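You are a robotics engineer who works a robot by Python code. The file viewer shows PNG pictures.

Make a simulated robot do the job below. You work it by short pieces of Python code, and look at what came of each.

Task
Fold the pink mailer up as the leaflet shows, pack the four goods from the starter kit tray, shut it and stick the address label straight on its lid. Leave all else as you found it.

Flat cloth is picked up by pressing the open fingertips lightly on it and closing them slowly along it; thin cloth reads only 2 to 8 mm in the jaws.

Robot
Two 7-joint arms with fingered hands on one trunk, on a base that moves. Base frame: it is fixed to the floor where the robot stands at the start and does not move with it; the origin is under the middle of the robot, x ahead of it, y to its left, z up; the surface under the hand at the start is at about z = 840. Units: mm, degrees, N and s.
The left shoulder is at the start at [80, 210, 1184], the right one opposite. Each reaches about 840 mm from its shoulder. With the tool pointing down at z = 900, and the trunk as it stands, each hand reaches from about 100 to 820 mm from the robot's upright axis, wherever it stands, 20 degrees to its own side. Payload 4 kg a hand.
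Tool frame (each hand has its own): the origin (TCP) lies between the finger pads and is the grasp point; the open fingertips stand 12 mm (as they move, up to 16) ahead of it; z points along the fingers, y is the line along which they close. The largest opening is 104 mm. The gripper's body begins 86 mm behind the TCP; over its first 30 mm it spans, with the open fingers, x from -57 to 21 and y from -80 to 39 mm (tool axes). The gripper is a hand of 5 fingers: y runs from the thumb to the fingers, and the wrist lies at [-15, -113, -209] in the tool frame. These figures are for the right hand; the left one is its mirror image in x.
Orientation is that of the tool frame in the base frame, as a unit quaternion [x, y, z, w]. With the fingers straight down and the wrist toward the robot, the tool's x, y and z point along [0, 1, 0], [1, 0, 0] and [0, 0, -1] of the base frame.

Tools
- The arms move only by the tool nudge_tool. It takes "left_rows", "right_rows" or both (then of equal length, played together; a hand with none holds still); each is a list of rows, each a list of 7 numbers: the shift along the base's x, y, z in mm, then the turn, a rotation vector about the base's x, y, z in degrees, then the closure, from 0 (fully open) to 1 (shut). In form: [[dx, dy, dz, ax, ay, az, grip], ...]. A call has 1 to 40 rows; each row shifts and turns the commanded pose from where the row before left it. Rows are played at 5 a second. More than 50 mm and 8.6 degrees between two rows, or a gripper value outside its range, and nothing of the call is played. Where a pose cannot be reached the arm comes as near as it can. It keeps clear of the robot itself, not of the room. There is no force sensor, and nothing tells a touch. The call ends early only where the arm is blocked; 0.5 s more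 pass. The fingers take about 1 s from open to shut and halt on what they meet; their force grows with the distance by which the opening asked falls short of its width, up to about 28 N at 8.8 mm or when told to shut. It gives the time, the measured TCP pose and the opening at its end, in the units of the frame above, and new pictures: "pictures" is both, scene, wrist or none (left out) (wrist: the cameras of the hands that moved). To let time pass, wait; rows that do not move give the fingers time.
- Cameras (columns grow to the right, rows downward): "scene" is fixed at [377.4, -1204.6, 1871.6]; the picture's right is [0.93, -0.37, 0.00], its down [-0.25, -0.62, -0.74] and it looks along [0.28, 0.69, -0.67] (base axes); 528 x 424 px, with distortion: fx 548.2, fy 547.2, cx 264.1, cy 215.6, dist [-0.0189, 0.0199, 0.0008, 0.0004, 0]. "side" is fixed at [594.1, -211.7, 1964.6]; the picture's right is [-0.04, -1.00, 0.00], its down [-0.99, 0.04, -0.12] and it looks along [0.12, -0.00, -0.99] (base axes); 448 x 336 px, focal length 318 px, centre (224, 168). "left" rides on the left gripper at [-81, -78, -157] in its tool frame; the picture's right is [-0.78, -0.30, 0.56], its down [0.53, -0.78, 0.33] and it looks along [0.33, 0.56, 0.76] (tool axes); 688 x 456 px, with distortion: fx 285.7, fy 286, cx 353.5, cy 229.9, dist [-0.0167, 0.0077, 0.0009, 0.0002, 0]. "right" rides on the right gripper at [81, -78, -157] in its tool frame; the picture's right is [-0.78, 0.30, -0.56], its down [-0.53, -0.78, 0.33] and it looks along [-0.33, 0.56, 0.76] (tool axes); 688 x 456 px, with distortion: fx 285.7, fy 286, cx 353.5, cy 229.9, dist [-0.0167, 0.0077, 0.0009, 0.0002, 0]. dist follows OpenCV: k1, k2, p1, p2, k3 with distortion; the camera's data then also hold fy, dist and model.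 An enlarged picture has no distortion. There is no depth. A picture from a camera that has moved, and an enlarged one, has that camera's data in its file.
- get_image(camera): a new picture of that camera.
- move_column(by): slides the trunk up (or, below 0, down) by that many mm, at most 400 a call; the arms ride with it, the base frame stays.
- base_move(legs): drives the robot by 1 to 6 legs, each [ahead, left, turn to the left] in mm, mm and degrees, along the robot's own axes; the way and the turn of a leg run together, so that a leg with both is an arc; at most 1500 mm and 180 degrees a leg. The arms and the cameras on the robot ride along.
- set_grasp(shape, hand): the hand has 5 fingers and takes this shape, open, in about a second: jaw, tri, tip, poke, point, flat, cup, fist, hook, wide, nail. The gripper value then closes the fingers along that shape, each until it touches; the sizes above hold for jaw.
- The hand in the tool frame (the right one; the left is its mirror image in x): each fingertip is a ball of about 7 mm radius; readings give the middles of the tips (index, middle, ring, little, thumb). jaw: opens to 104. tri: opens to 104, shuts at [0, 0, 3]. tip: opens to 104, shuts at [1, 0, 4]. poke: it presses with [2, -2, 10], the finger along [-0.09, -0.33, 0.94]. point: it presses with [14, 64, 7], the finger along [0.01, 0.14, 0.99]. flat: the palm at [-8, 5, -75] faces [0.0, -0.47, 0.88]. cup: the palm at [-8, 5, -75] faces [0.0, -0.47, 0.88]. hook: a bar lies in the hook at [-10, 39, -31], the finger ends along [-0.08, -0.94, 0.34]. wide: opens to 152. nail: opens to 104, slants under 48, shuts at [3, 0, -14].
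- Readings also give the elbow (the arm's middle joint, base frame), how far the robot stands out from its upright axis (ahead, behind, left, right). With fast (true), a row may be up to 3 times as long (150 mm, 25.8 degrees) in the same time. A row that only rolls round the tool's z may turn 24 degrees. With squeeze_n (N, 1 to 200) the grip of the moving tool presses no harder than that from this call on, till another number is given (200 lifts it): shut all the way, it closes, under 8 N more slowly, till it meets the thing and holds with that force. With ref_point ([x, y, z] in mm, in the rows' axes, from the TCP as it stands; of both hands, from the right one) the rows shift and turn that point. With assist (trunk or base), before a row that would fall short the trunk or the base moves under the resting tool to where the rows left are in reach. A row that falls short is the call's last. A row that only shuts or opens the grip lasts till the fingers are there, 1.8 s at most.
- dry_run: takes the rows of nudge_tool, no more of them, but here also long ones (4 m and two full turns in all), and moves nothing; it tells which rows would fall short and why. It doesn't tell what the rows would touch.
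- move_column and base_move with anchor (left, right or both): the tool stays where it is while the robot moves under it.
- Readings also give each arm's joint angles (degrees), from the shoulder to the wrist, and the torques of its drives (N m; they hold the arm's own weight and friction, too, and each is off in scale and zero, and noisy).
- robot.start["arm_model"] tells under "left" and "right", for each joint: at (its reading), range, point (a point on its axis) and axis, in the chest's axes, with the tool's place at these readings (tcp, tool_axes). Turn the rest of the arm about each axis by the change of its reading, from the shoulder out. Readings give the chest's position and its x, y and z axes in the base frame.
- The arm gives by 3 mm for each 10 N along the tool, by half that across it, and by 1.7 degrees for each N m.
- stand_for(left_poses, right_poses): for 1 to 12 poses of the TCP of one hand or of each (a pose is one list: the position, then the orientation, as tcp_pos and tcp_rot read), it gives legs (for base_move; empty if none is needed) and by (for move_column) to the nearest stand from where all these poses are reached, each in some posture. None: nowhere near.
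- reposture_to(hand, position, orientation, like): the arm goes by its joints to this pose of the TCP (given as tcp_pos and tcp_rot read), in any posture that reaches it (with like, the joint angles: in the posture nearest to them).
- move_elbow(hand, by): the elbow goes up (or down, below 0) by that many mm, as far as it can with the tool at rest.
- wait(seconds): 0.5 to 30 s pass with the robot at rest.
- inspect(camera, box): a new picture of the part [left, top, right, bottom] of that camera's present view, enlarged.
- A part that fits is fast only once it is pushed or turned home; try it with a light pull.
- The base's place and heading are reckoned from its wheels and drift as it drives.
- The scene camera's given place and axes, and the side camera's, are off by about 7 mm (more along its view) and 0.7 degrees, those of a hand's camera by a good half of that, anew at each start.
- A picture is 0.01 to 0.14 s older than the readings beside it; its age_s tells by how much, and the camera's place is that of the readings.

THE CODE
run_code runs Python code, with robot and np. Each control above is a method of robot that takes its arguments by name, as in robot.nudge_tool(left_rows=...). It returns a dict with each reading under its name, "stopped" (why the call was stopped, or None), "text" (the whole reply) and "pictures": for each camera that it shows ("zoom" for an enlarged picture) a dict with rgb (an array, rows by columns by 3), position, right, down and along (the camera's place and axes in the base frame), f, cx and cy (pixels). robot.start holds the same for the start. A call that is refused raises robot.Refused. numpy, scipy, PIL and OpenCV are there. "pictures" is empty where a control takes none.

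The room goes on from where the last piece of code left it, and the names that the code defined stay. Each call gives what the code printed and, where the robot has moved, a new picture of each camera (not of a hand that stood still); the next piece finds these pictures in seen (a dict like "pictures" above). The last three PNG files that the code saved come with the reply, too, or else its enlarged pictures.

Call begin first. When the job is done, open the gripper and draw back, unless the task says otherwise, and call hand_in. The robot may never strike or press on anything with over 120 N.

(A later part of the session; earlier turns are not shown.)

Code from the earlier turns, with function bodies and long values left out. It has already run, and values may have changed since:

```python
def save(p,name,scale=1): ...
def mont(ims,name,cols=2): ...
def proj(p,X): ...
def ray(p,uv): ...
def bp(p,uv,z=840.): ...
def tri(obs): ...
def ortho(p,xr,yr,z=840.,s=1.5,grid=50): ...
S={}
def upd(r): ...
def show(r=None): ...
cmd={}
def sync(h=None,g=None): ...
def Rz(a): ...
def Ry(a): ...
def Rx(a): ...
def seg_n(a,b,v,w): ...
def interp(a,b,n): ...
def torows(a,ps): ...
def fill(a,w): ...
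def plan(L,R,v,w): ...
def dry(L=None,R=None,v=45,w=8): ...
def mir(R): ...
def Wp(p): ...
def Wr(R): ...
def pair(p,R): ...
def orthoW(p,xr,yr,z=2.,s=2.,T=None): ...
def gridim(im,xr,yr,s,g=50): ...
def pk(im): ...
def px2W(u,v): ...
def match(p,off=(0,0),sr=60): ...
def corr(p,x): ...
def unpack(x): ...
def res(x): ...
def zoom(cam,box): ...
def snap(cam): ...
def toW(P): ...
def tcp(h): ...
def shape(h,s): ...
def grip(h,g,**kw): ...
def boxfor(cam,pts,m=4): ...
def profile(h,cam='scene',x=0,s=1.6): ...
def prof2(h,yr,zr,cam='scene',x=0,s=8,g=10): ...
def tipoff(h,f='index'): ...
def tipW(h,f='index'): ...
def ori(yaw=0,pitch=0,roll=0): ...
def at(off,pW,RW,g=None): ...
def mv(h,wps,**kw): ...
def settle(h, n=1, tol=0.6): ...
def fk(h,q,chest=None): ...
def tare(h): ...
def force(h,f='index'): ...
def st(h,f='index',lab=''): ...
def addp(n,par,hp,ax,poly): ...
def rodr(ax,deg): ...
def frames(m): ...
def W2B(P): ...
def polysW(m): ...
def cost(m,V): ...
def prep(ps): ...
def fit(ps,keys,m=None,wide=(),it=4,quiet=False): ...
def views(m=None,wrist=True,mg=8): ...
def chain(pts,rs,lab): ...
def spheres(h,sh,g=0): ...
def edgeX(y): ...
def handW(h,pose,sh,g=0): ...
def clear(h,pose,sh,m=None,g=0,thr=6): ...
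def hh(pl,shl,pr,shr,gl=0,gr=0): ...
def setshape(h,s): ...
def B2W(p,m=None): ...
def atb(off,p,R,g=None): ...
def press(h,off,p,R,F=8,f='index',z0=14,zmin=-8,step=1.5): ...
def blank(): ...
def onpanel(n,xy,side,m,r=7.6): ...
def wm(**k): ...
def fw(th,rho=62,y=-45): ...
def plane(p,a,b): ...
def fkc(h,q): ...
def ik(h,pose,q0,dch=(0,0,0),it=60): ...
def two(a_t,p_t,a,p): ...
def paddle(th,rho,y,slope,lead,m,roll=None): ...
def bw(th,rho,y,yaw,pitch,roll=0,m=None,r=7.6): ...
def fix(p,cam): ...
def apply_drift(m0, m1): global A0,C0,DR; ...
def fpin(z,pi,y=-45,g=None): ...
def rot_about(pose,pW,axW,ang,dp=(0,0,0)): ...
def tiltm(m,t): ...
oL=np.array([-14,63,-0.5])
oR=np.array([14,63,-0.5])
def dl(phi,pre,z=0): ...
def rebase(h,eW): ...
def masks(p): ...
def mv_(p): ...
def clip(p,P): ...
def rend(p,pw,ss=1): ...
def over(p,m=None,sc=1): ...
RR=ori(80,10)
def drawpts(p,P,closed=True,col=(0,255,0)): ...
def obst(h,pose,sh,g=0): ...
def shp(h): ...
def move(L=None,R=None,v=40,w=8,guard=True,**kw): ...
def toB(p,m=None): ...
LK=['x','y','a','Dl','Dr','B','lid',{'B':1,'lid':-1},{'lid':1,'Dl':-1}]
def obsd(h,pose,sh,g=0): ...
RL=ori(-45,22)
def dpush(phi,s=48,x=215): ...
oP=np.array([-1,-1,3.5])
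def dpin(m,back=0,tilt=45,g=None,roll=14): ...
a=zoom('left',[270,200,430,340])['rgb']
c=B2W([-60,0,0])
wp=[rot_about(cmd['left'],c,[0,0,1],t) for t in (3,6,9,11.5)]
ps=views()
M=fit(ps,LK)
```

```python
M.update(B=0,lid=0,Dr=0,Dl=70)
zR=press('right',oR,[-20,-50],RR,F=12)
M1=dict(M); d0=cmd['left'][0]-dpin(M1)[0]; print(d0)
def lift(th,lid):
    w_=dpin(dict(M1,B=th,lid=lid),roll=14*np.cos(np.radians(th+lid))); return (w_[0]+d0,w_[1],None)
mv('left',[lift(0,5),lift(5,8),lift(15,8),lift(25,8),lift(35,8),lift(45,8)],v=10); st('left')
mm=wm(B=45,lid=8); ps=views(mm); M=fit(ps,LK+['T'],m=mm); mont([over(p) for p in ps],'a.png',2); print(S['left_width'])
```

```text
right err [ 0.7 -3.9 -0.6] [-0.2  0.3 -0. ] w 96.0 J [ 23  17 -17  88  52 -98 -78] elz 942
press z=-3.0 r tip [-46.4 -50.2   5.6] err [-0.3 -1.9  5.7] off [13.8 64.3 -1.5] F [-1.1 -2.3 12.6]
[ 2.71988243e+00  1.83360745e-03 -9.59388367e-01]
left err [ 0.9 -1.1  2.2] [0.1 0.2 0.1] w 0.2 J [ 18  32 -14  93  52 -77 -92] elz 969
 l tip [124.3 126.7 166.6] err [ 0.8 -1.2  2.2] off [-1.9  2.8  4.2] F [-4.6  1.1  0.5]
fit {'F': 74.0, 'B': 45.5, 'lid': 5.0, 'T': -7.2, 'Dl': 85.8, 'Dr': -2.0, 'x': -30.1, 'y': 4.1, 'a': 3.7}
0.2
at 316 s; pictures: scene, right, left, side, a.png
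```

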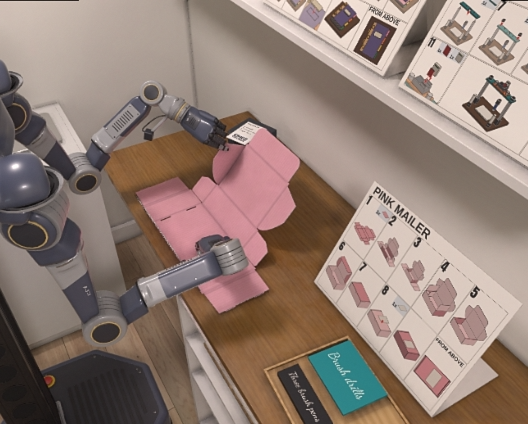

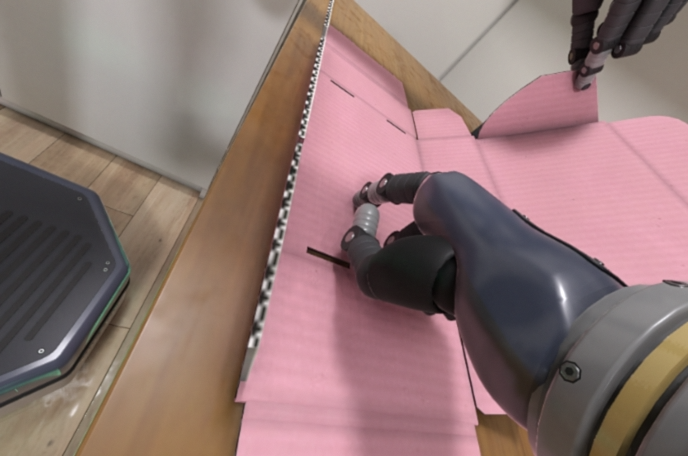

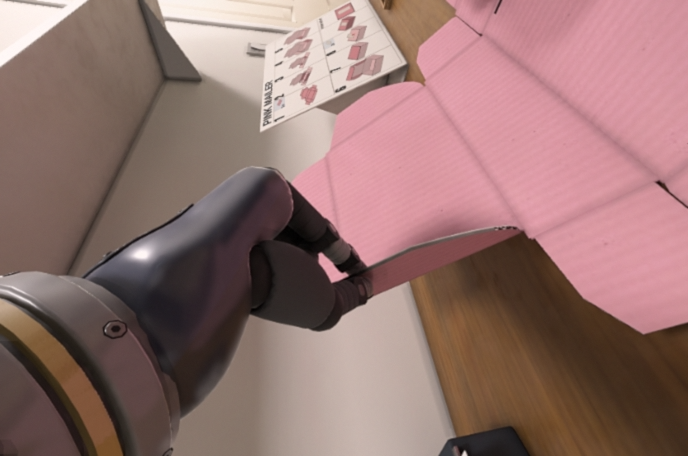

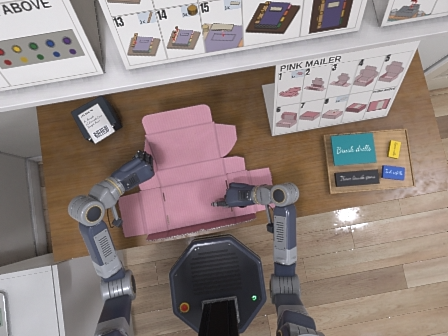

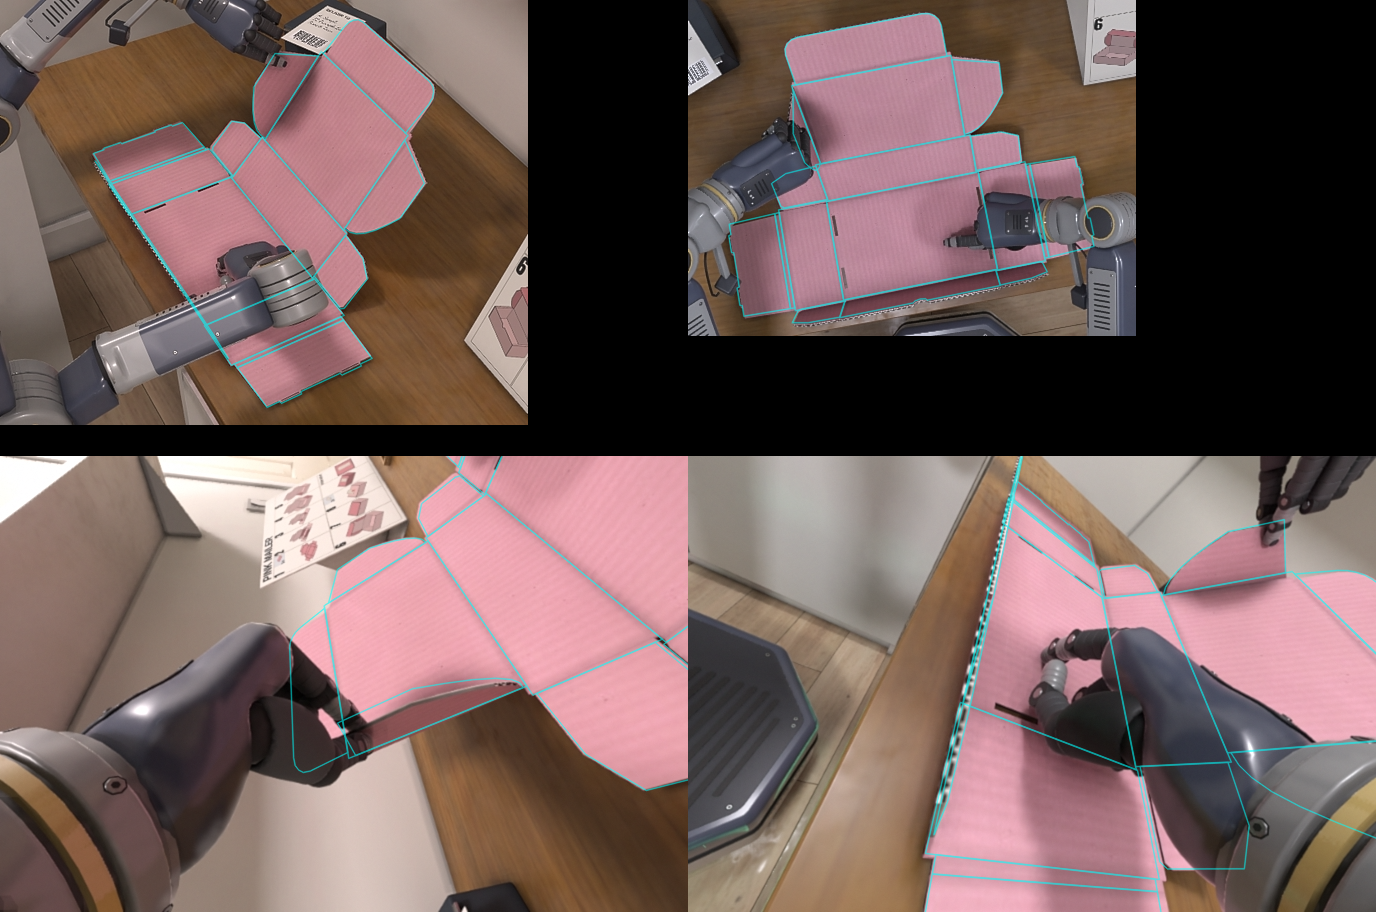

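```python
def repin(m):
    # pinch point in lid coordinates, from the measured fingertips
    P=(tipW('left')+tipW('left','thumb'))/2; R,t=frames(m)['lid']; return (P-t)@R
PL=repin(M); print(np.round(PL,1))
oP2=(tipoff('left')+tipoff('left','thumb'))/2
def lift(th,lid,tilt=45,y=None,m=None):
    m=dict(m or M1,B=th,lid=lid); R,t=frames(m)['lid']; q=PL.copy()
    if y is not None: q[1]=y
    tt=np.radians(tilt); RR_=Rz(m['a'])*Rx(-14*np.cos(np.radians(th+lid)))*two((0,0,1),(0,1,0),(np.sin(tt),0,-np.cos(tt)),(0,-1,0))
    return at(oP2,R@q+t,RR_)
M1=dict(M); rebase('left',[0.8,-1.2,2.2])
mv('left',[lift(t,6,tl) for t,tl in((50,45),(60,46),(70,48),(80,50),(92,52))],v=10); st('left')
mm=wm(B=92,lid=6,T=0); ps=views(mm); M=fit(ps,LK+['T'],m=mm); print(np.round(repin(M),1)); a=[over(p) for p in ps[:2]]
M1=dict(M); PL=repin(M)
mv('left',[lift(t,l,tl) for t,l,tl in((82,4,50),(72,2,48),(62,0,46))],v=10); st('left')
mm=wm(B=62,lid=0); ps=views(mm); M=fit(ps,LK+['T'],m=mm); print(np.round(repin(M),1)); mont(a+[over(p) for p in ps[:2]],'a.png',2)
```

```text
[259.7 118.7  45.7]
left err [-3.1  0.7 -0.7] [ 0.2 -0.3  0.3] w 0.2 J [ 20   6 -19 132  34 -85 -91] elz 934
 l tip [-28.  118.3 174.6] err [-3.1  1.  -0.7] off [-1.9  2.8  4.2] F [-1.3  3.1  7.8]
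fit {'F': 74.0, 'B': 88.5, 'lid': 7.2, 'T': -7.5, 'Dl': 84.5, 'Dr': -1.2, 'x': -35.1, 'y': 5.1, 'a': 6.3}
[256.9 117.8  47.2]
left err [-0.7  0.5 -0.7] [0.1 0.2 0.3] w 0.2 J [ 19  24 -15 109  45 -81 -84] elz 952
 l tip [ 70.2 129.6 181.1] err [-0.7  0.6 -0.7] off [-1.9  2.8  4.2] F [-5.1  1.3  5.5]
fit {'F': 74.0, 'B': 61, 'lid': 1, 'T': 2.2, 'Dl': 82.5, 'Dr': 2.2, 'x': -34.9, 'y': 5.9, 'a': 6.2}
[255.6 118.   49.2]
at 323 s; pictures: scene, left, side, a.png
```

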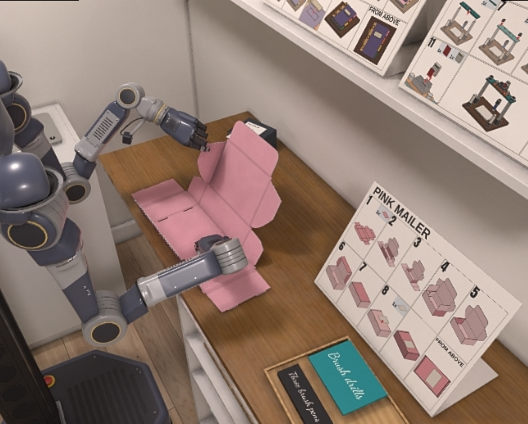

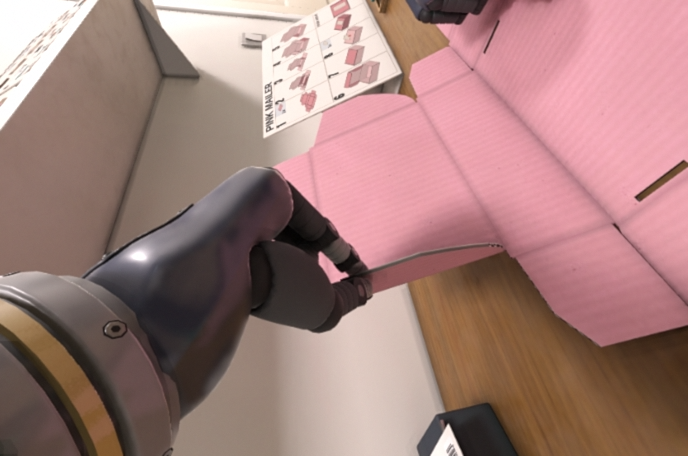

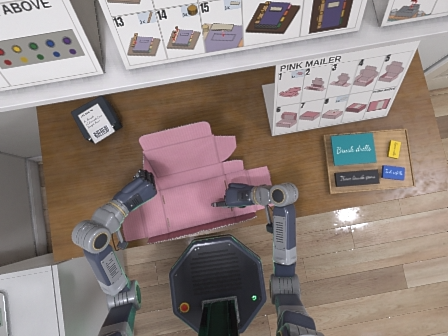

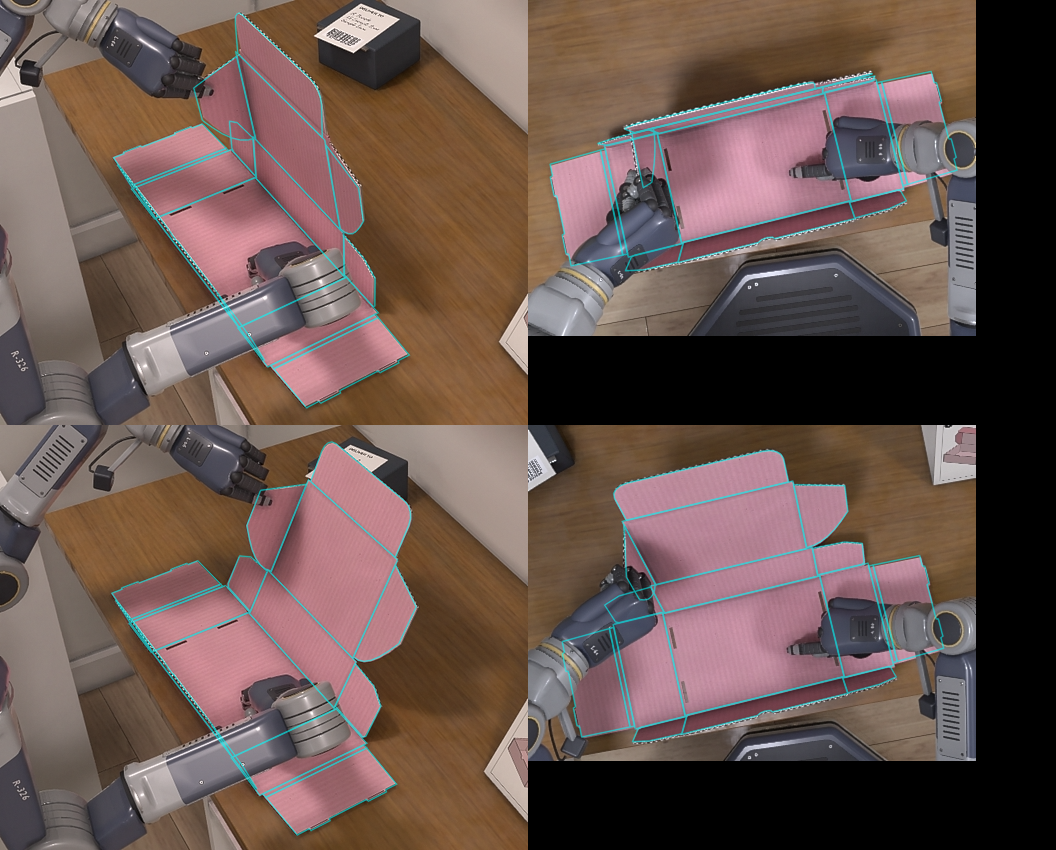

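```python
M.update(T=0,Dr=0); M1=dict(M); PL=repin(M)
mv('left',[lift(56,0,46)],v=5,quiet=True)
mv('right',[atb(oR,[-20,-50,35],RR),atb(oR,[-20,-170,60],RR),atb(oR,[-10,-250,110],ori(40,5))],v=20,quiet=True)
setshape('right','jaw')
ps=views(); M=fit(ps,LK+['T'])
RH=ori(0,3,18); oH=np.array([0,0,3.])
print(Rz(0).apply(RH.apply([0,0,-1])))
hp=atb(oH,[0,-228,7],RH)
for th in (60,100,132): 
    mm=wm(B=th,lid=8); print(th,clear('right',hp,'jaw',mm,thr=12)); 
    w_=lift(th,8,46+max(0,th-80)*0.5,m=M); print('  L',clear('left',w_,'tip',mm,g=1,thr=8),hh(w_,'tip',hp,'jaw',1))
print(dry(R=[atb(oH,[0,-228,60],RH),hp])[:100])
print(dry(L=[lift(th,8,46+max(0,th-80)*0.5,m=M) for th in (60,80,100,115,132)])[:500])
```

```text
fit {'F': 74.0, 'B': 57.8, 'lid': -3.5, 'T': 8.2, 'Dl': 82.8, 'Dr': 0.8, 'x': -34.4, 'y': 5.4, 'a': 6.5}
[-0.04977445 -0.30901699  0.94975313]
60 Ir/t2:-3 Ir/r2:-3 Ir/m2:-2 table/t2:-1 table/r2:-1 table/m2:-0 Ir/i2:4
  L Dl/i2:-4 Dl/t2:-1 Dl/i1:7 hands 289 i0-cam0
100 Ir/t2:-3 Ir/r2:-3 Ir/m2:-2 table/t2:-1 table/r2:-1 table/m2:-0 Ir/i2:4
  L Dl/i2:-5 Dl/t2:-1 Dl/i1:7 hands 247 m0-cam0
132 Ir/t2:-3 Ir/r2:-3 Ir/m2:-2 table/t2:-1 table/r2:-1 table/m2:-0 Ir/i2:4
  L Dl/i2:-5 Dl/t2:-1 F/i2:7 Dl/i1:7 hands 253 palm0-cam0
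every row is in reach
right fingertips at the last pose, as now bent (base frame): [[706.0, -335.0, 
every row is in reach
left fingertips at the last pose, as now bent (base frame): [[492.0, -35.0, 925.0], [437.0, -48.0, 955.0], [435.0, -50.0, 972.0], [435.0, -50.0, 985.0], [488.0, -25.0, 929.0]]
at 332 s; pictures: scene, right, left, side, 607_zoom.png, 608_zoom.png
```

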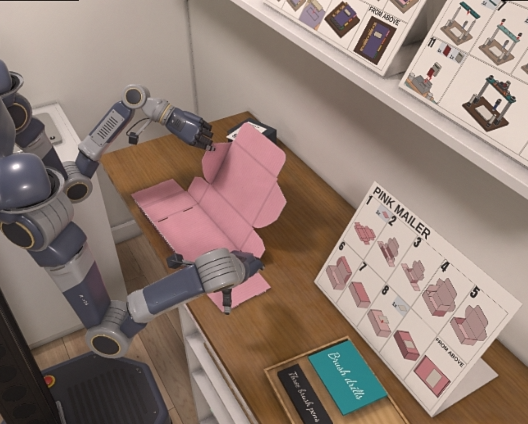

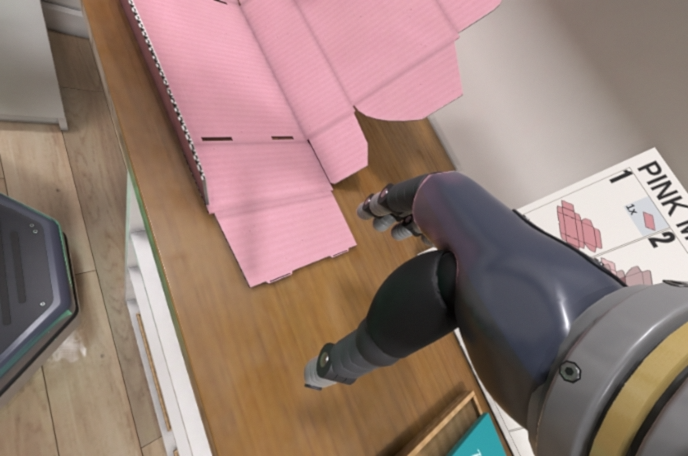

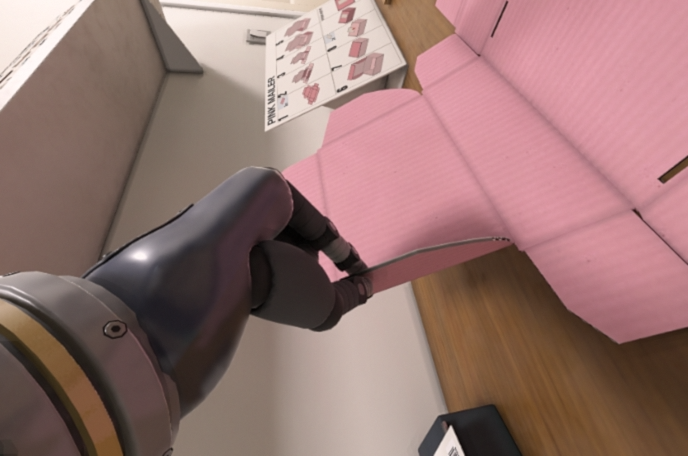

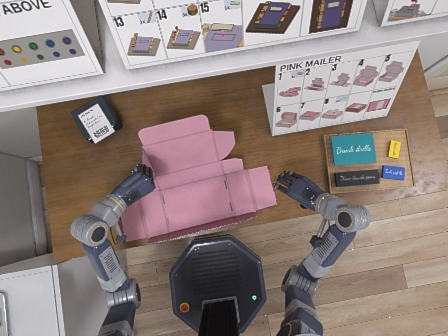

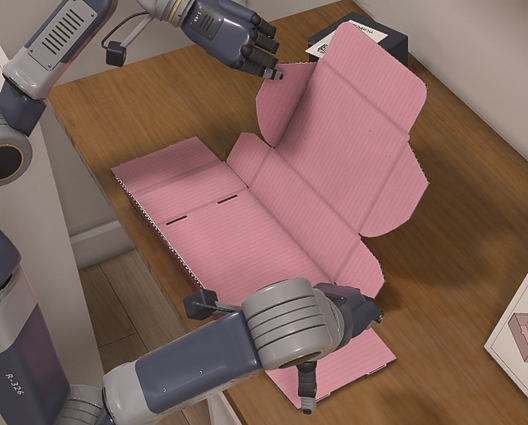

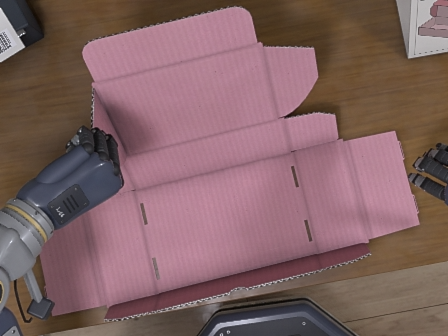

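```python
M.update(T=0,Dr=0)
mv('right',[atb(oH,[0,-228,70],RH,0.1),atb(oH,[0,-228,22],RH,0.1)],v=20)
zH=press('right',oH,[0,-228],RH,F=18,z0=16,f='middle'); print(S['right_fingertips'])
M1=dict(M); PL=repin(M); print(PL)
tl=lambda th:46+max(0,th-80)*0.5
mv('left',[lift(t,5,tl(t)) for t in (62,75,88,100,110)],v=10); st('left')
mm=wm(B=110,lid=5); ps=views(mm); M=fit(ps,LK,m=mm); print(np.round(repin(M),1)); 
M1=dict(M); PL=repin(M)
mv('left',[lift(t,3,tl(t)) for t in (116,122,128)],v=8); st('left')
mm=wm(B=128,lid=3); ps=views(mm); M=fit(ps,LK,m=mm); print(np.round(repin(M),1)); mont([over(p) for p in ps],'a.png',2)
```

```text
right err [ 0.6 -2.3  1.8] [-0.   0.3  0.1] w 94.2 J [ 34   7 -13 104  33 -80 -18] elz 933
right err [ 0.1 -3.   0.9] [-0.   0.3  0.1] w 94.2 J [ 34   7 -13 103  33 -79 -19] elz 932
press z=2.5 r tip [  45.5 -228.     8.9] err [ 1.4 -2.6  8. ] off [-11.1  51.9   4.1] F [-9.  -0.8 18.2]
[[6.4, 49.2, 5.3], [-11.1, 51.9, 4.1], [-26.2, 54.2, -0.7], [-43.1, 52.7, -16.6], [1.3, -54.4, 3.3]]
[251.92967283 118.8037545   52.60196872]
left err [-2.5  1.9  0.9] [ 0.4 -0.3 -0.1] w 0.2 J [  17  -28  -18  140   29  -60 -117] elz 978
 l tip [-89.6 115.1 139.2] err [-2.3  2.2  0.9] off [-1.9  2.8  4.2] F [18.3 -3.5  0.8]
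fit {'F': 74.0, 'B': 108.5, 'lid': 10.5, 'Dl': 80.5, 'Dr': -2.2, 'x': -35.4, 'y': 4.6, 'a': 6.5}
[255.8 121.8  48.1]
left err [-1.5  2.2  1.6] [ 0.2 -0.6 -0.1] w 0.2 J [   4  -48   -8  135   48  -32 -146] elz 1048
 l tip [-124.6  113.7  106.5] err [-1.2  2.4  1.6] off [-1.9  2.8  4.2] F [ 49.4 -14.9 -12.8]
fit {'F': 74.0, 'B': 126, 'lid': 4.2, 'Dl': 80.0, 'Dr': -0.5, 'x': -38.1, 'y': 4.9, 'a': 7.1}
[253.5 124.6  49.1]
at 347 s; pictures: scene, right, left, side, a.png
```

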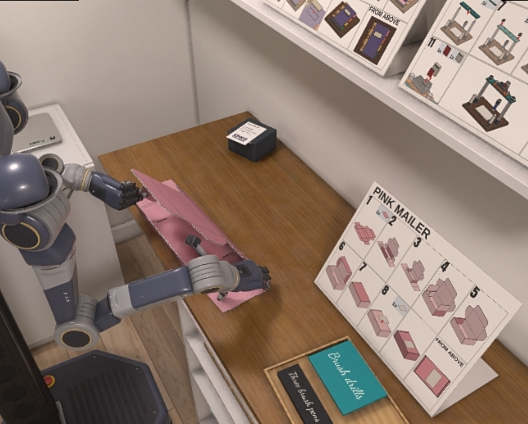

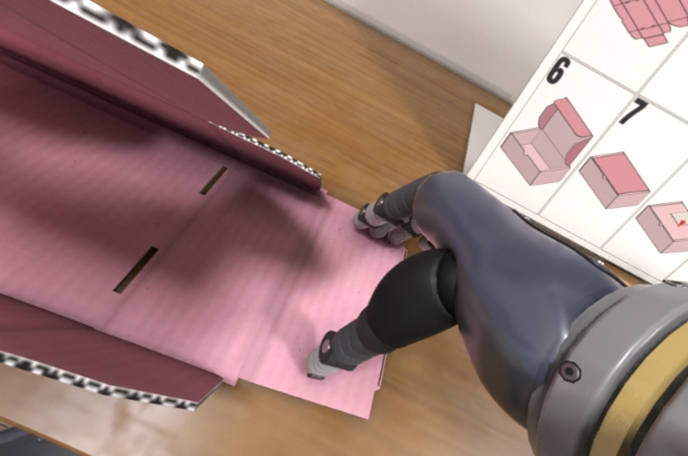

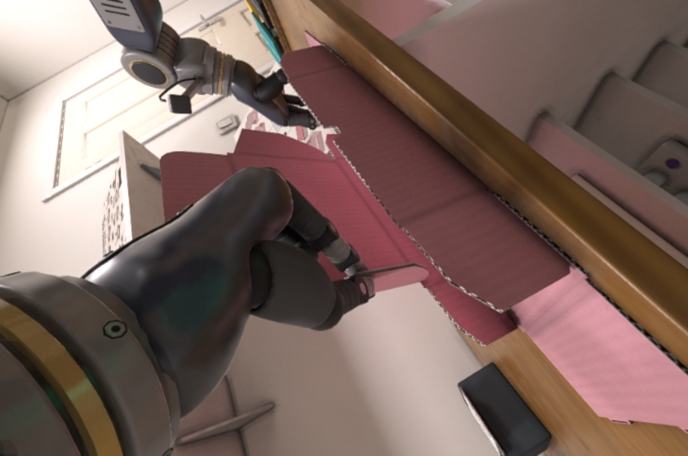

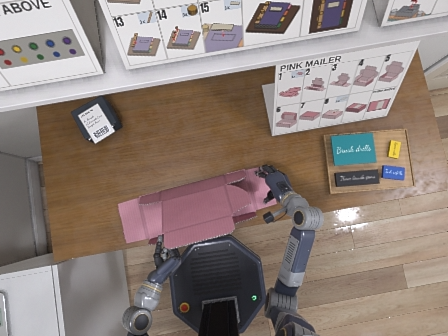

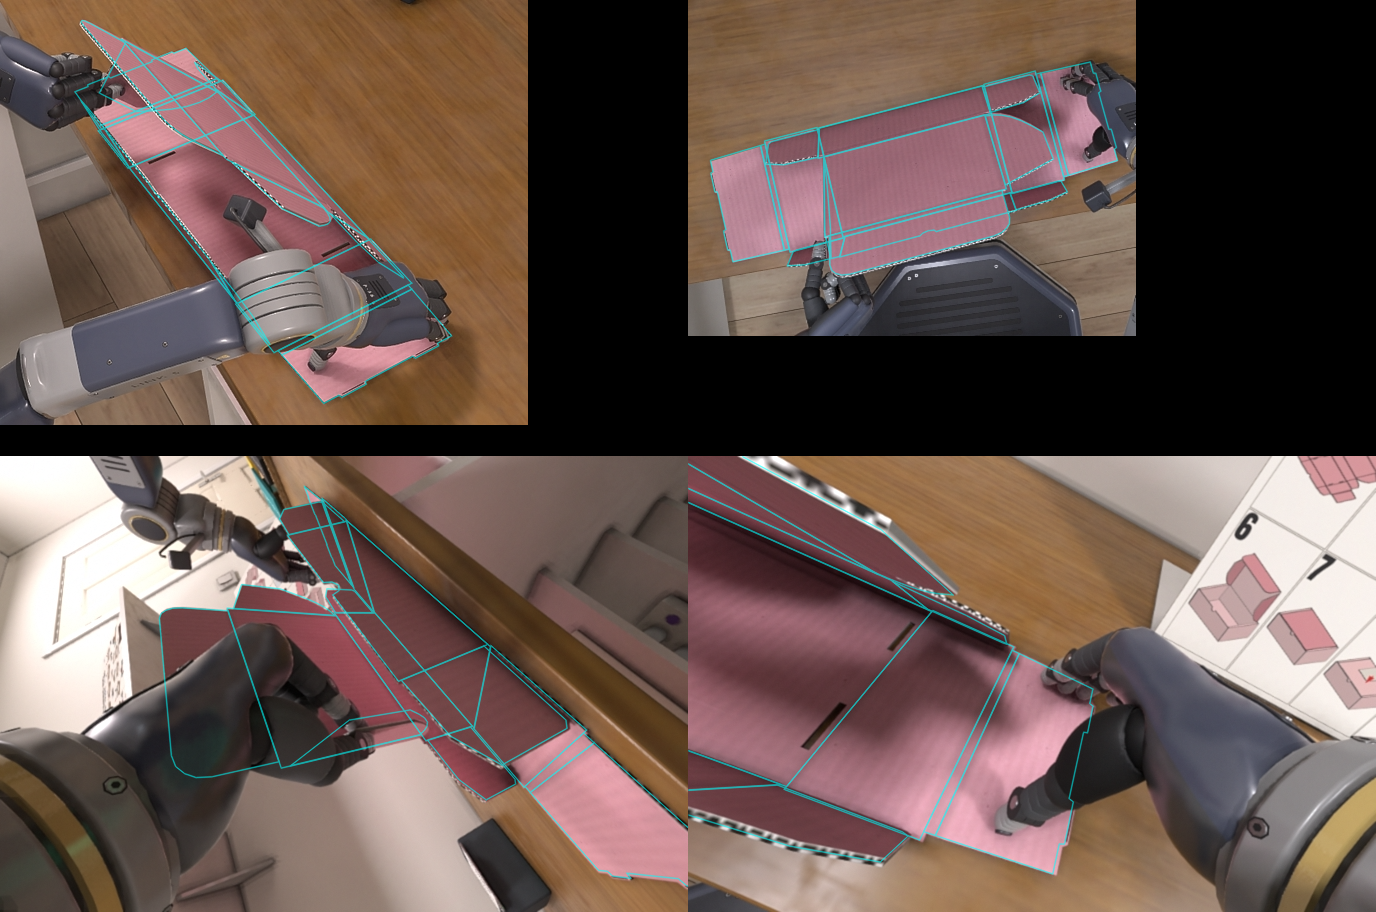

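```python
M1=dict(M); PL=repin(M)
mv('left',[lift(130.5,3.5,tl(130))],v=5)
mm=wm(B=130,lid=3); ps=views(mm); M=fit(ps,LK,m=mm)
M1=dict(M); PL=repin(M)
mv('left',[lift(t,l,tl(t)) for t,l in ((122,3),(110,2),(100,1),(90,0))],v=10)
grip('left',0.55)
R_=cmd['left'][1]
mv('left',[(cmd['left'][0]-60*R_.apply([0,0,1]),None)],v=12,quiet=True)
upd(robot.wait(seconds=1))
mm=wm(B=90,lid=0,Dl=70); ps=views(mm); M=fit(ps,LK+['T','F'],m=mm); mont([over(p) for p in ps],'a.png',2)
```

```text
left err [-2.4  1.2  1.2] [ 0.2 -0.5  0.2] w 0.2 J [  -1  -51   -7  133   51  -25 -149] elz 1061
fit {'F': 74.0, 'B': 126.5, 'lid': 9.8, 'Dl': 64.5, 'Dr': 25.0, 'x': -38.1, 'y': 5.9, 'a': 7.3}
left err [-0.1  1.3 -2.1] [ 0.5 -0.1  0.3] w 0.2 J [ 20   6 -18 132  34 -85 -88] elz 931
left err [-2.5  2.3 -2. ] [ 0.5 -0.2  0.2] w 48.2 J [ 19   8 -18 144  33 -96 -80] elz 932
fit {'F': 74.0, 'B': 88.5, 'lid': 1.0, 'T': -0.5, 'Dl': 64.2, 'Dr': 1.2, 'x': -40.1, 'y': 5.9, 'a': 7.9}
at 357 s; pictures: scene, left, side, a.png
```

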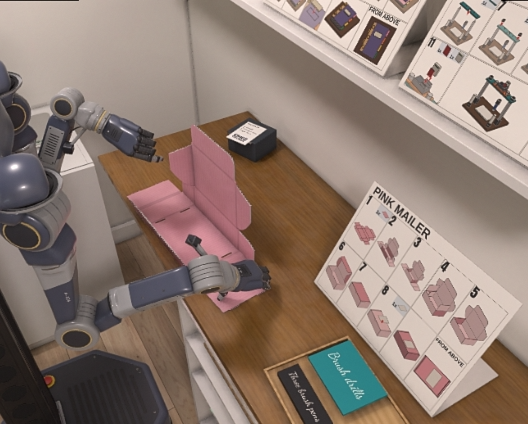

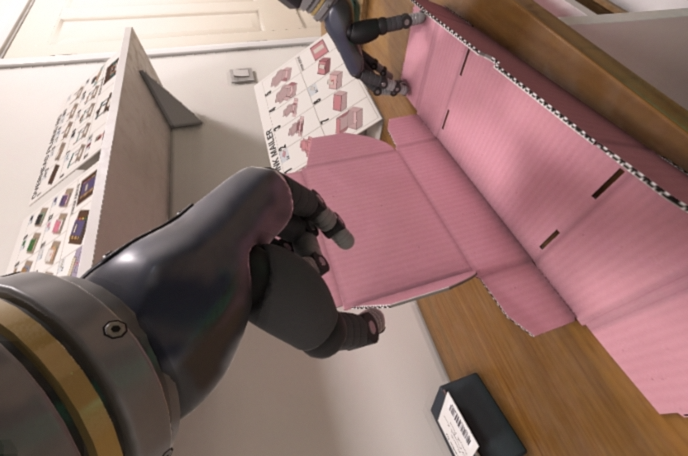

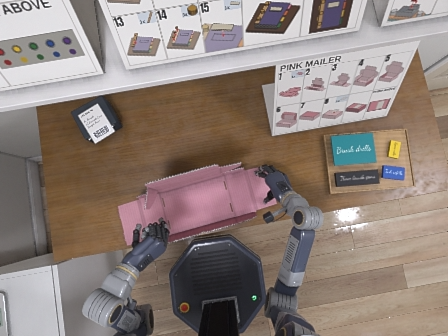

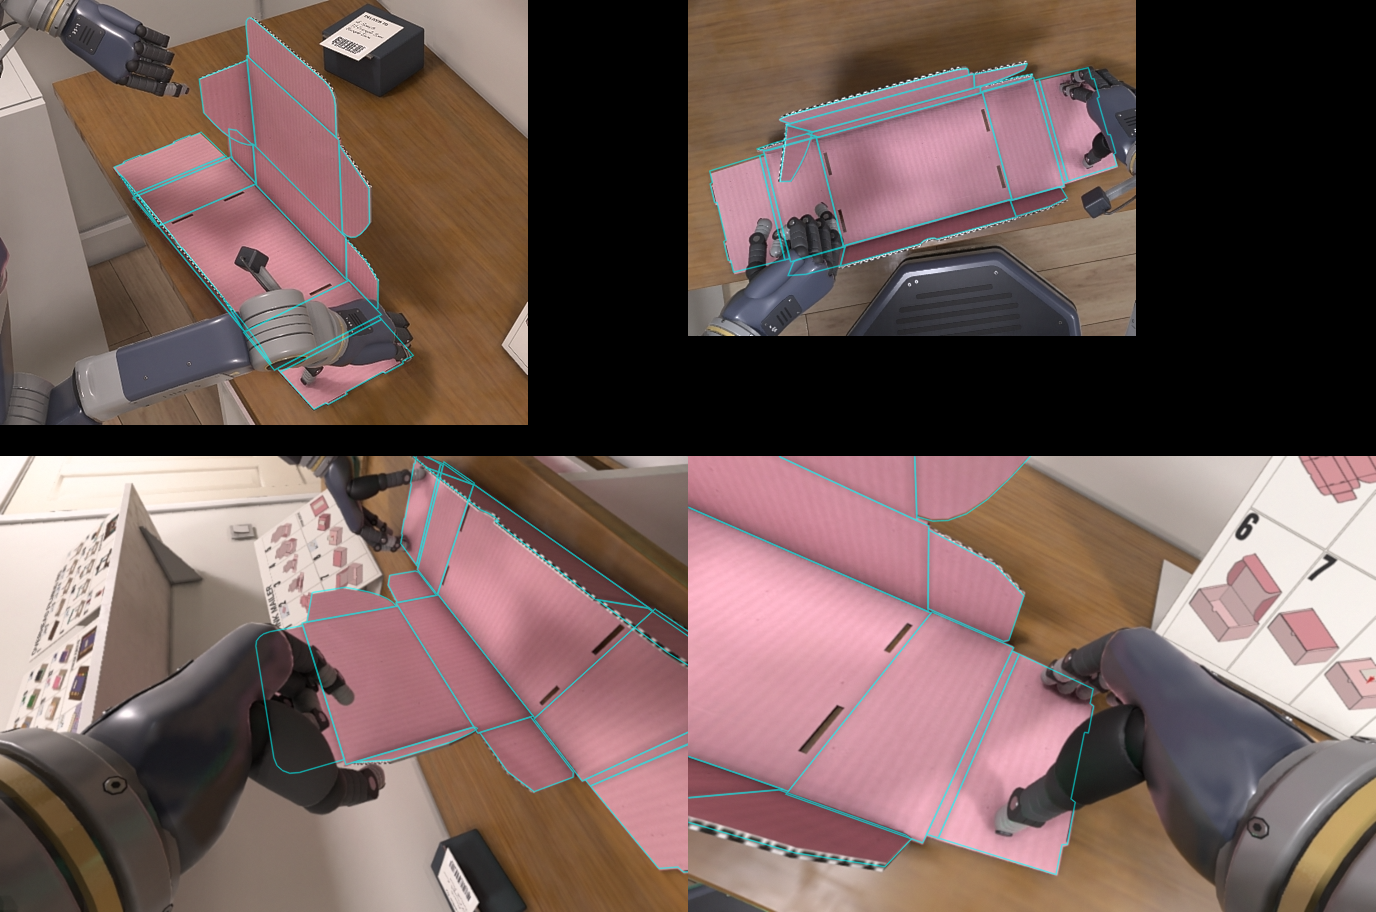

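```python
M.update(T=0,Dr=0)
def chk(h,wps,sh=None,ms=None,thr=5,g=0):
    sh=sh or shp(h); o='right' if h=='left' else 'left'
    for i,w_ in enumerate(wps):
        w_=fill(cmd[h],w_); m=(ms[i] if ms else M); s=hh(w_,sh,cmd[o],shp(o),w_[2],cmd[o][2]) if h=='left' else hh(cmd[o],shp(o),w_,sh,cmd[o][2],w_[2])
        print(i,clear(h,w_,sh,m,g=w_[2],thr=thr),'|',obst(h,w_,sh,w_[2]),s if int(s.split()[1])<50 else '')
def safe(h,wps,m=None,thr=6):
    # raise if a free-air path comes near the mailer
    out=plan(wps if h=='left' else None,wps if h=='right' else None,10,4)[h]
    for i,w_ in enumerate(out):
        c=clear(h,w_,shp(h),m,g=w_[2],thr=thr)
        if c: raise RuntimeError(f'path {h} step {i}/{len(out)}: {c}')
def fly(h,wps,v=30,m=None,thr=6,**kw):
    safe(h,wps,m,thr); return mv(h,wps,v=v,**kw)
rebase('left',[-1.5,1.5,-1])
setshape('left','point')
RL=ori(-35,22)
def fwl(th,rho=58,y=25): return at(oL,onpanel('F',(-75.5-rho,y),-1,wm(F=th)),Rz(M['a'])*RL)
ths=(60,74,90,110,131)
chk('left',[fwl(t) for t in ths],ms=[wm(F=max(t,74)) for t in ths])
fly('left',[atb(oL,[-120,90,160],RL),atb(oL,[-130,25,100],RL),fwl(58)],v=25)
mv('left',[fwl(t) for t in (74,85,95,105,115,123,130)],v=10); st('left')
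ps=views(wm(F=129)); M=fit(ps,['x','y','a','F'],m=wm(F=129))
mv('left',[fwl(t) for t in (120,110,100,90,80,68)]+[atb(oL,[-130,120,110],RL)],v=14)
ps=views(wm(F=88)); M=fit(ps,['x','y','a','F','B','lid'],m=wm(F=88)); mont([over(p) for p in ps],'a.png',2)
```

```text
0  |  
1 F/i2:-1 |  
2 F/i2:-1 |  
3 F/i2:-0 |  
4 F/i2:0 |  
Traceback (most recent call last):
  File "code55", line 22, in <module>
    fly('left',[atb(oL,[-120,90,160],RL),atb(oL,[-130,25,100],RL),fwl(58)],v=25)
    ~~~^^^^^^^^^^^^^^^^^^^^^^^^^^^^^^^^^^^^^^^^^^^^^^^^^^^^^^^^^^^^^^^^^^^^^^^^^
  File "code55", line 15, in fly
    safe(h,wps,m,thr); return mv(h,wps,v=v,**kw)
                              ~~^^^^^^^^^^^^^^^^
  File "code14", line 9, in mv
    def mv(h,wps,**kw): return move(**{h[0].upper():wps},**kw)
                               ~~~~^^^^^^^^^^^^^^^^^^^^^^^^^^^
  File "code43", line 25, in move
    if 'would fall short' in t: raise RuntimeError('reach: '+t[:500])
                                ^^^^^^^^^^^^^^^^^^^^^^^^^^^^^^^^^^^^^
RuntimeError: reach: left hand would fall short: row 1, 2, 3, 4, 5, 6, 7, 8, 9 (row 1: the arm would meet the robot's body; short by 11.0 mm and 5.0 degrees; another posture of the arm reaches the last pose; with assist the robot looks for a place from which the rows are in reach)
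left fingertips at the last pose, as now bent (base frame): [[481.0, -130.0, 887.0], [410.0, -76.0, 914.0], [411.0, -61.0, 918.0], [413.0, -49.0, 922.0], [442.0, -119.0, 900.0]]
at 359 s; pictures: scene, left, side
```

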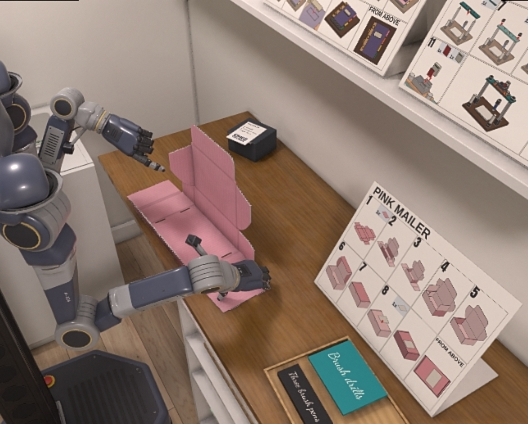

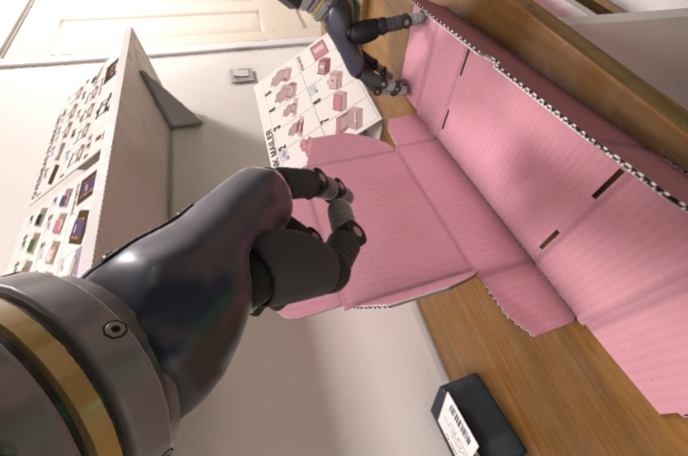

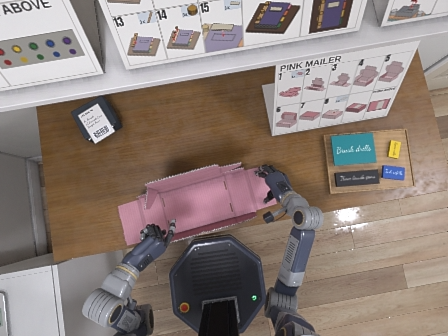

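```python
mv('right',[(cmd['right'][0]+[0,0,25],None),atb(oH,[-10,-250,110],ori(15,5,10),0)],v=15,quiet=True)
ps=views(); M=fit(ps,['x','y','a','F','B','lid'])
m0=fit(ps[2:],['x','y','a'])
upd(robot.base_move(legs=[[-65,0,0]])); upd(robot.move_column(by=50)); upd(robot.wait(seconds=1)); sync(); print(S['robot x, y, heading'],np.round(toW(S['chest position'])))
setshape('right','point')
fits=[]
for a_ in [dict(L=[at(oL,[-60,230,170],ori(-50,15))],R=[at(oR,[-30,-230,170],ori(55,15))]),dict(L=[at(oL,[-70,210,150],ori(-40,20))],R=[at(oR,[-40,-210,150],ori(45,20))])]:
    move(**a_,v=30); fits.append(fit([snap('left'),snap('right')],['x','y','a']))
ps=views(); mont([over(p) for p in ps],'a.png',2)
```

```text
right err [ 2.1 -2.5  0.4] [ 0.   0.1 -0.1] w 103.5 J [ 36  21 -11 109  40 -99 -26] elz 945
fit {'F': 74.8, 'B': 88.5, 'lid': 0.2, 'Dl': 64.2, 'x': -41.4, 'y': 4.4, 'a': 8.2}
fit {'F': 74.8, 'B': 88.5, 'lid': 0.2, 'Dl': 64.2, 'x': -41.4, 'y': 4.4, 'a': 8.3}
[97.0, -183.2, 5.7] [-539.    1.  439.]
left err [ 1.2  3.  -0.3] [ 0.2 -0.1  0. ] w 0.0 J [  36   24    2   97   54 -106  -64] elz 1004
right err [-1.1 -0.4 -0.1] [ 0.2 -0.   0.1] w 0.1 J [  42   31  -10   87   59 -103  -66] elz 1013
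fit {'F': 74.8, 'B': 88.5, 'lid': 0.2, 'Dl': 64.2, 'x': -41.4, 'y': 5.4, 'a': 8.0}
left err [ 2.   2.1 -0.8] [-0.2  0.2  0.1] w 0.0 J [ 34   9   3 106  55 -94 -62] elz 982
right err [-2.1  0.   0.3] [0.  0.  0.3] w 0.1 J [ 42  16  -8  98  58 -94 -64] elz 989
fit {'F': 74.8, 'B': 88.5, 'lid': 0.2, 'Dl': 64.2, 'x': -40.4, 'y': 5.4, 'a': 8.2}
at 370 s; pictures: scene, right, left, side, a.png
```

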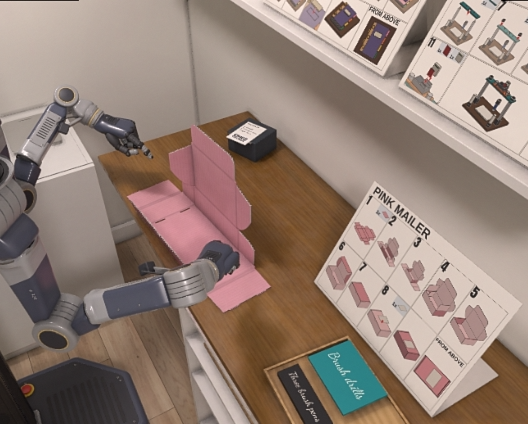

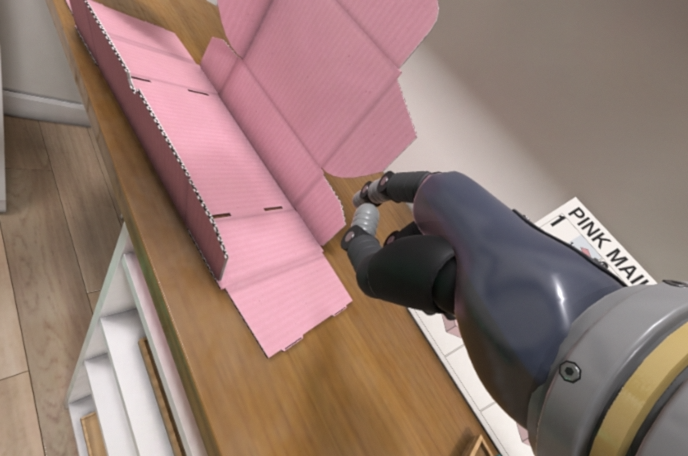

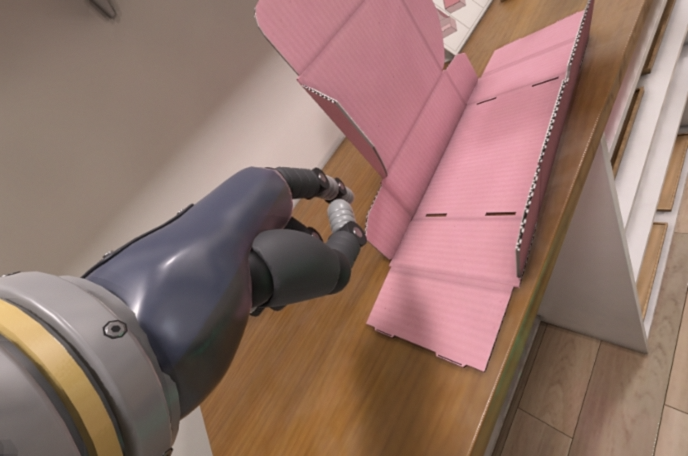

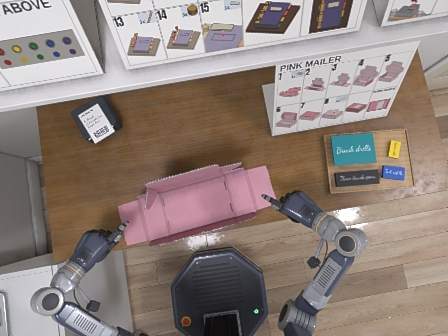

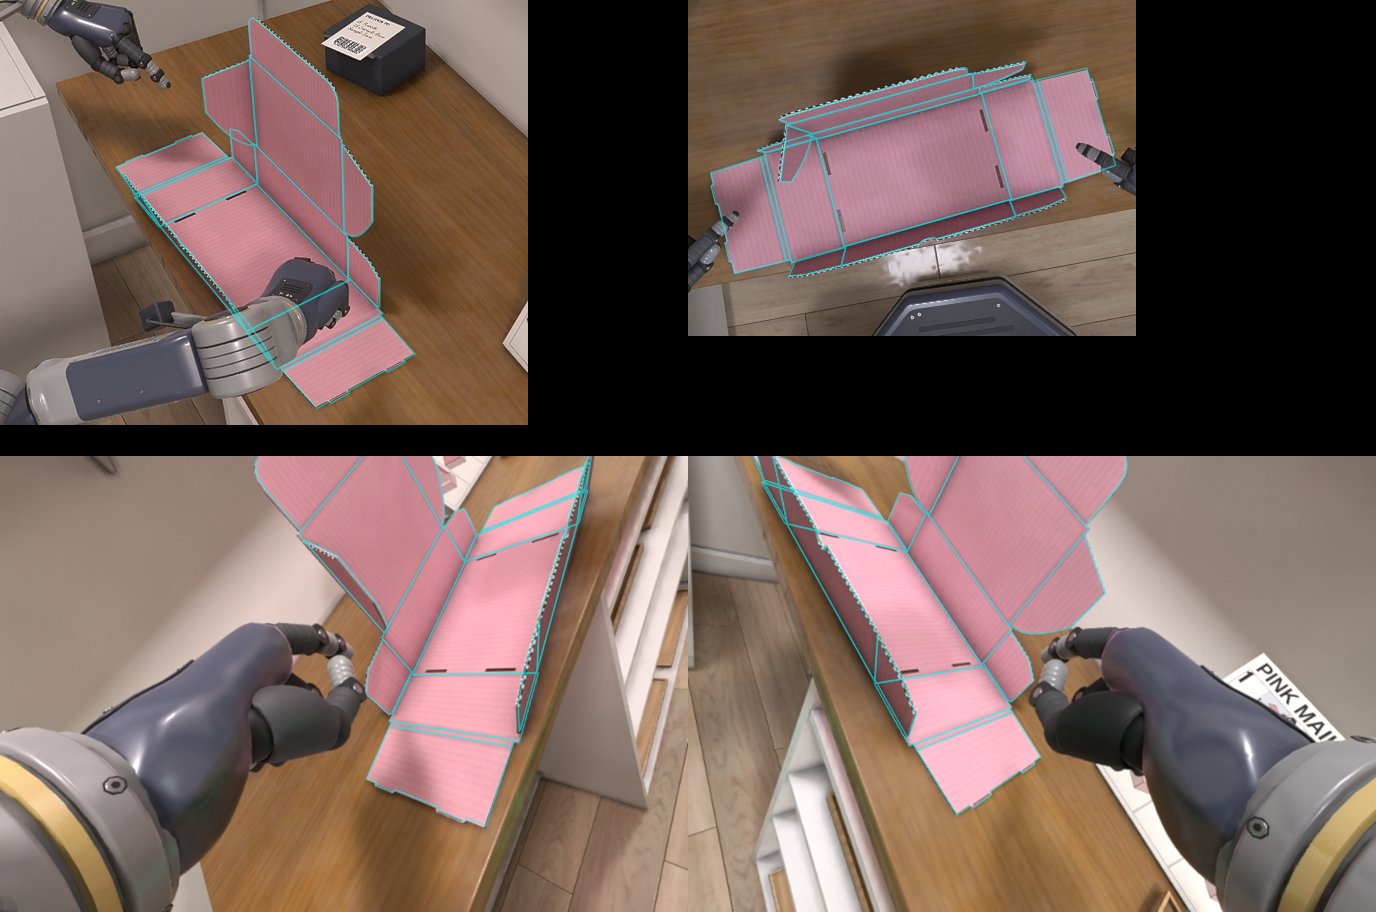

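```python
M.update(x=-41.2,y=4.8,a=8.2); rebase('left',[1.5,2,-0.5])
RR=ori(76,8); HP=[6,-25]
hold=atb(oR,HP+[6],RR); print(clear('right',hold,'point',wm(F=131),thr=10))
fly('right',[atb(oR,[0,-120,130],ori(65,12)),atb(oR,HP+[60],RR),atb(oR,HP+[25],RR)])
zR=press('right',oR,HP,RR,F=11)
RL=ori(-38,24)
fly('left',[atb(oL,[-130,120,130],RL),atb(oL,[-135,25,90],RL),fwl(58)],v=25)
mv('left',[fwl(t) for t in (74,85,95,105,115,123,130)],v=10); st('left')
ps=views(wm(F=129)); M=fit(ps,['x','y','a','F'],m=wm(F=129))
mv('left',[fwl(t) for t in (120,110,100,90,80,68)]+[atb(oL,[-130,160,100],RL)],v=14)
ps=views(wm(F=88)); M=fit(ps,['x','y','a','F','B','lid'],m=wm(F=88)); mont([over(p) for p in ps],'a.png',2)
```

```text
base/i2:-1 table/i2:1 F/t0:6 F/t1:7 eFr/t0:8
right err [-0.7 -1.5 -0.8] [-0.2  0.  -0.1] w 0.1 J [ 16  32 -23  62  56 -84 -81] elz 1018
press z=-1.5 r tip [-32.6 -19.7   3.7] err [-0.5 -0.7  4.6] off [14.4 63.2  0.4] F [-2.7 -2.4 12. ]
left err [-3.3 -3.7  0.2] [ 0.3  0.2 -0. ] w 0.0 J [ 19 -38 -20 113  43 -32 -67] elz 1059
left err [-5.  -2.1  2.6] [ 0.3 -0.  -0.2] w 0.0 J [ 26 -24 -26 108  36 -38 -56] elz 1015
 l tip [-93.1  21.1  52.5] err [-5.1 -1.6  2.6] off [-13.9  63.8  -0.8] F [18.2 -7.6 -6.3]
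fit {'F': 128.2, 'B': 88.5, 'lid': 0.2, 'Dl': 64.2, 'x': -38.5, 'y': 5.0, 'a': 7.6}
left err [-2.7 -0.1  3.2] [ 0.2 -0.  -0.1] w 95.8 J [ 14 -38  17 124  68 -61 -76] elz 1058
fit {'F': 81.2, 'B': 86.5, 'lid': 1.5, 'Dl': 64.2, 'x': -38.7, 'y': 5.3, 'a': 7.6}
at 389 s; pictures: scene, right, left, side, a.png
```

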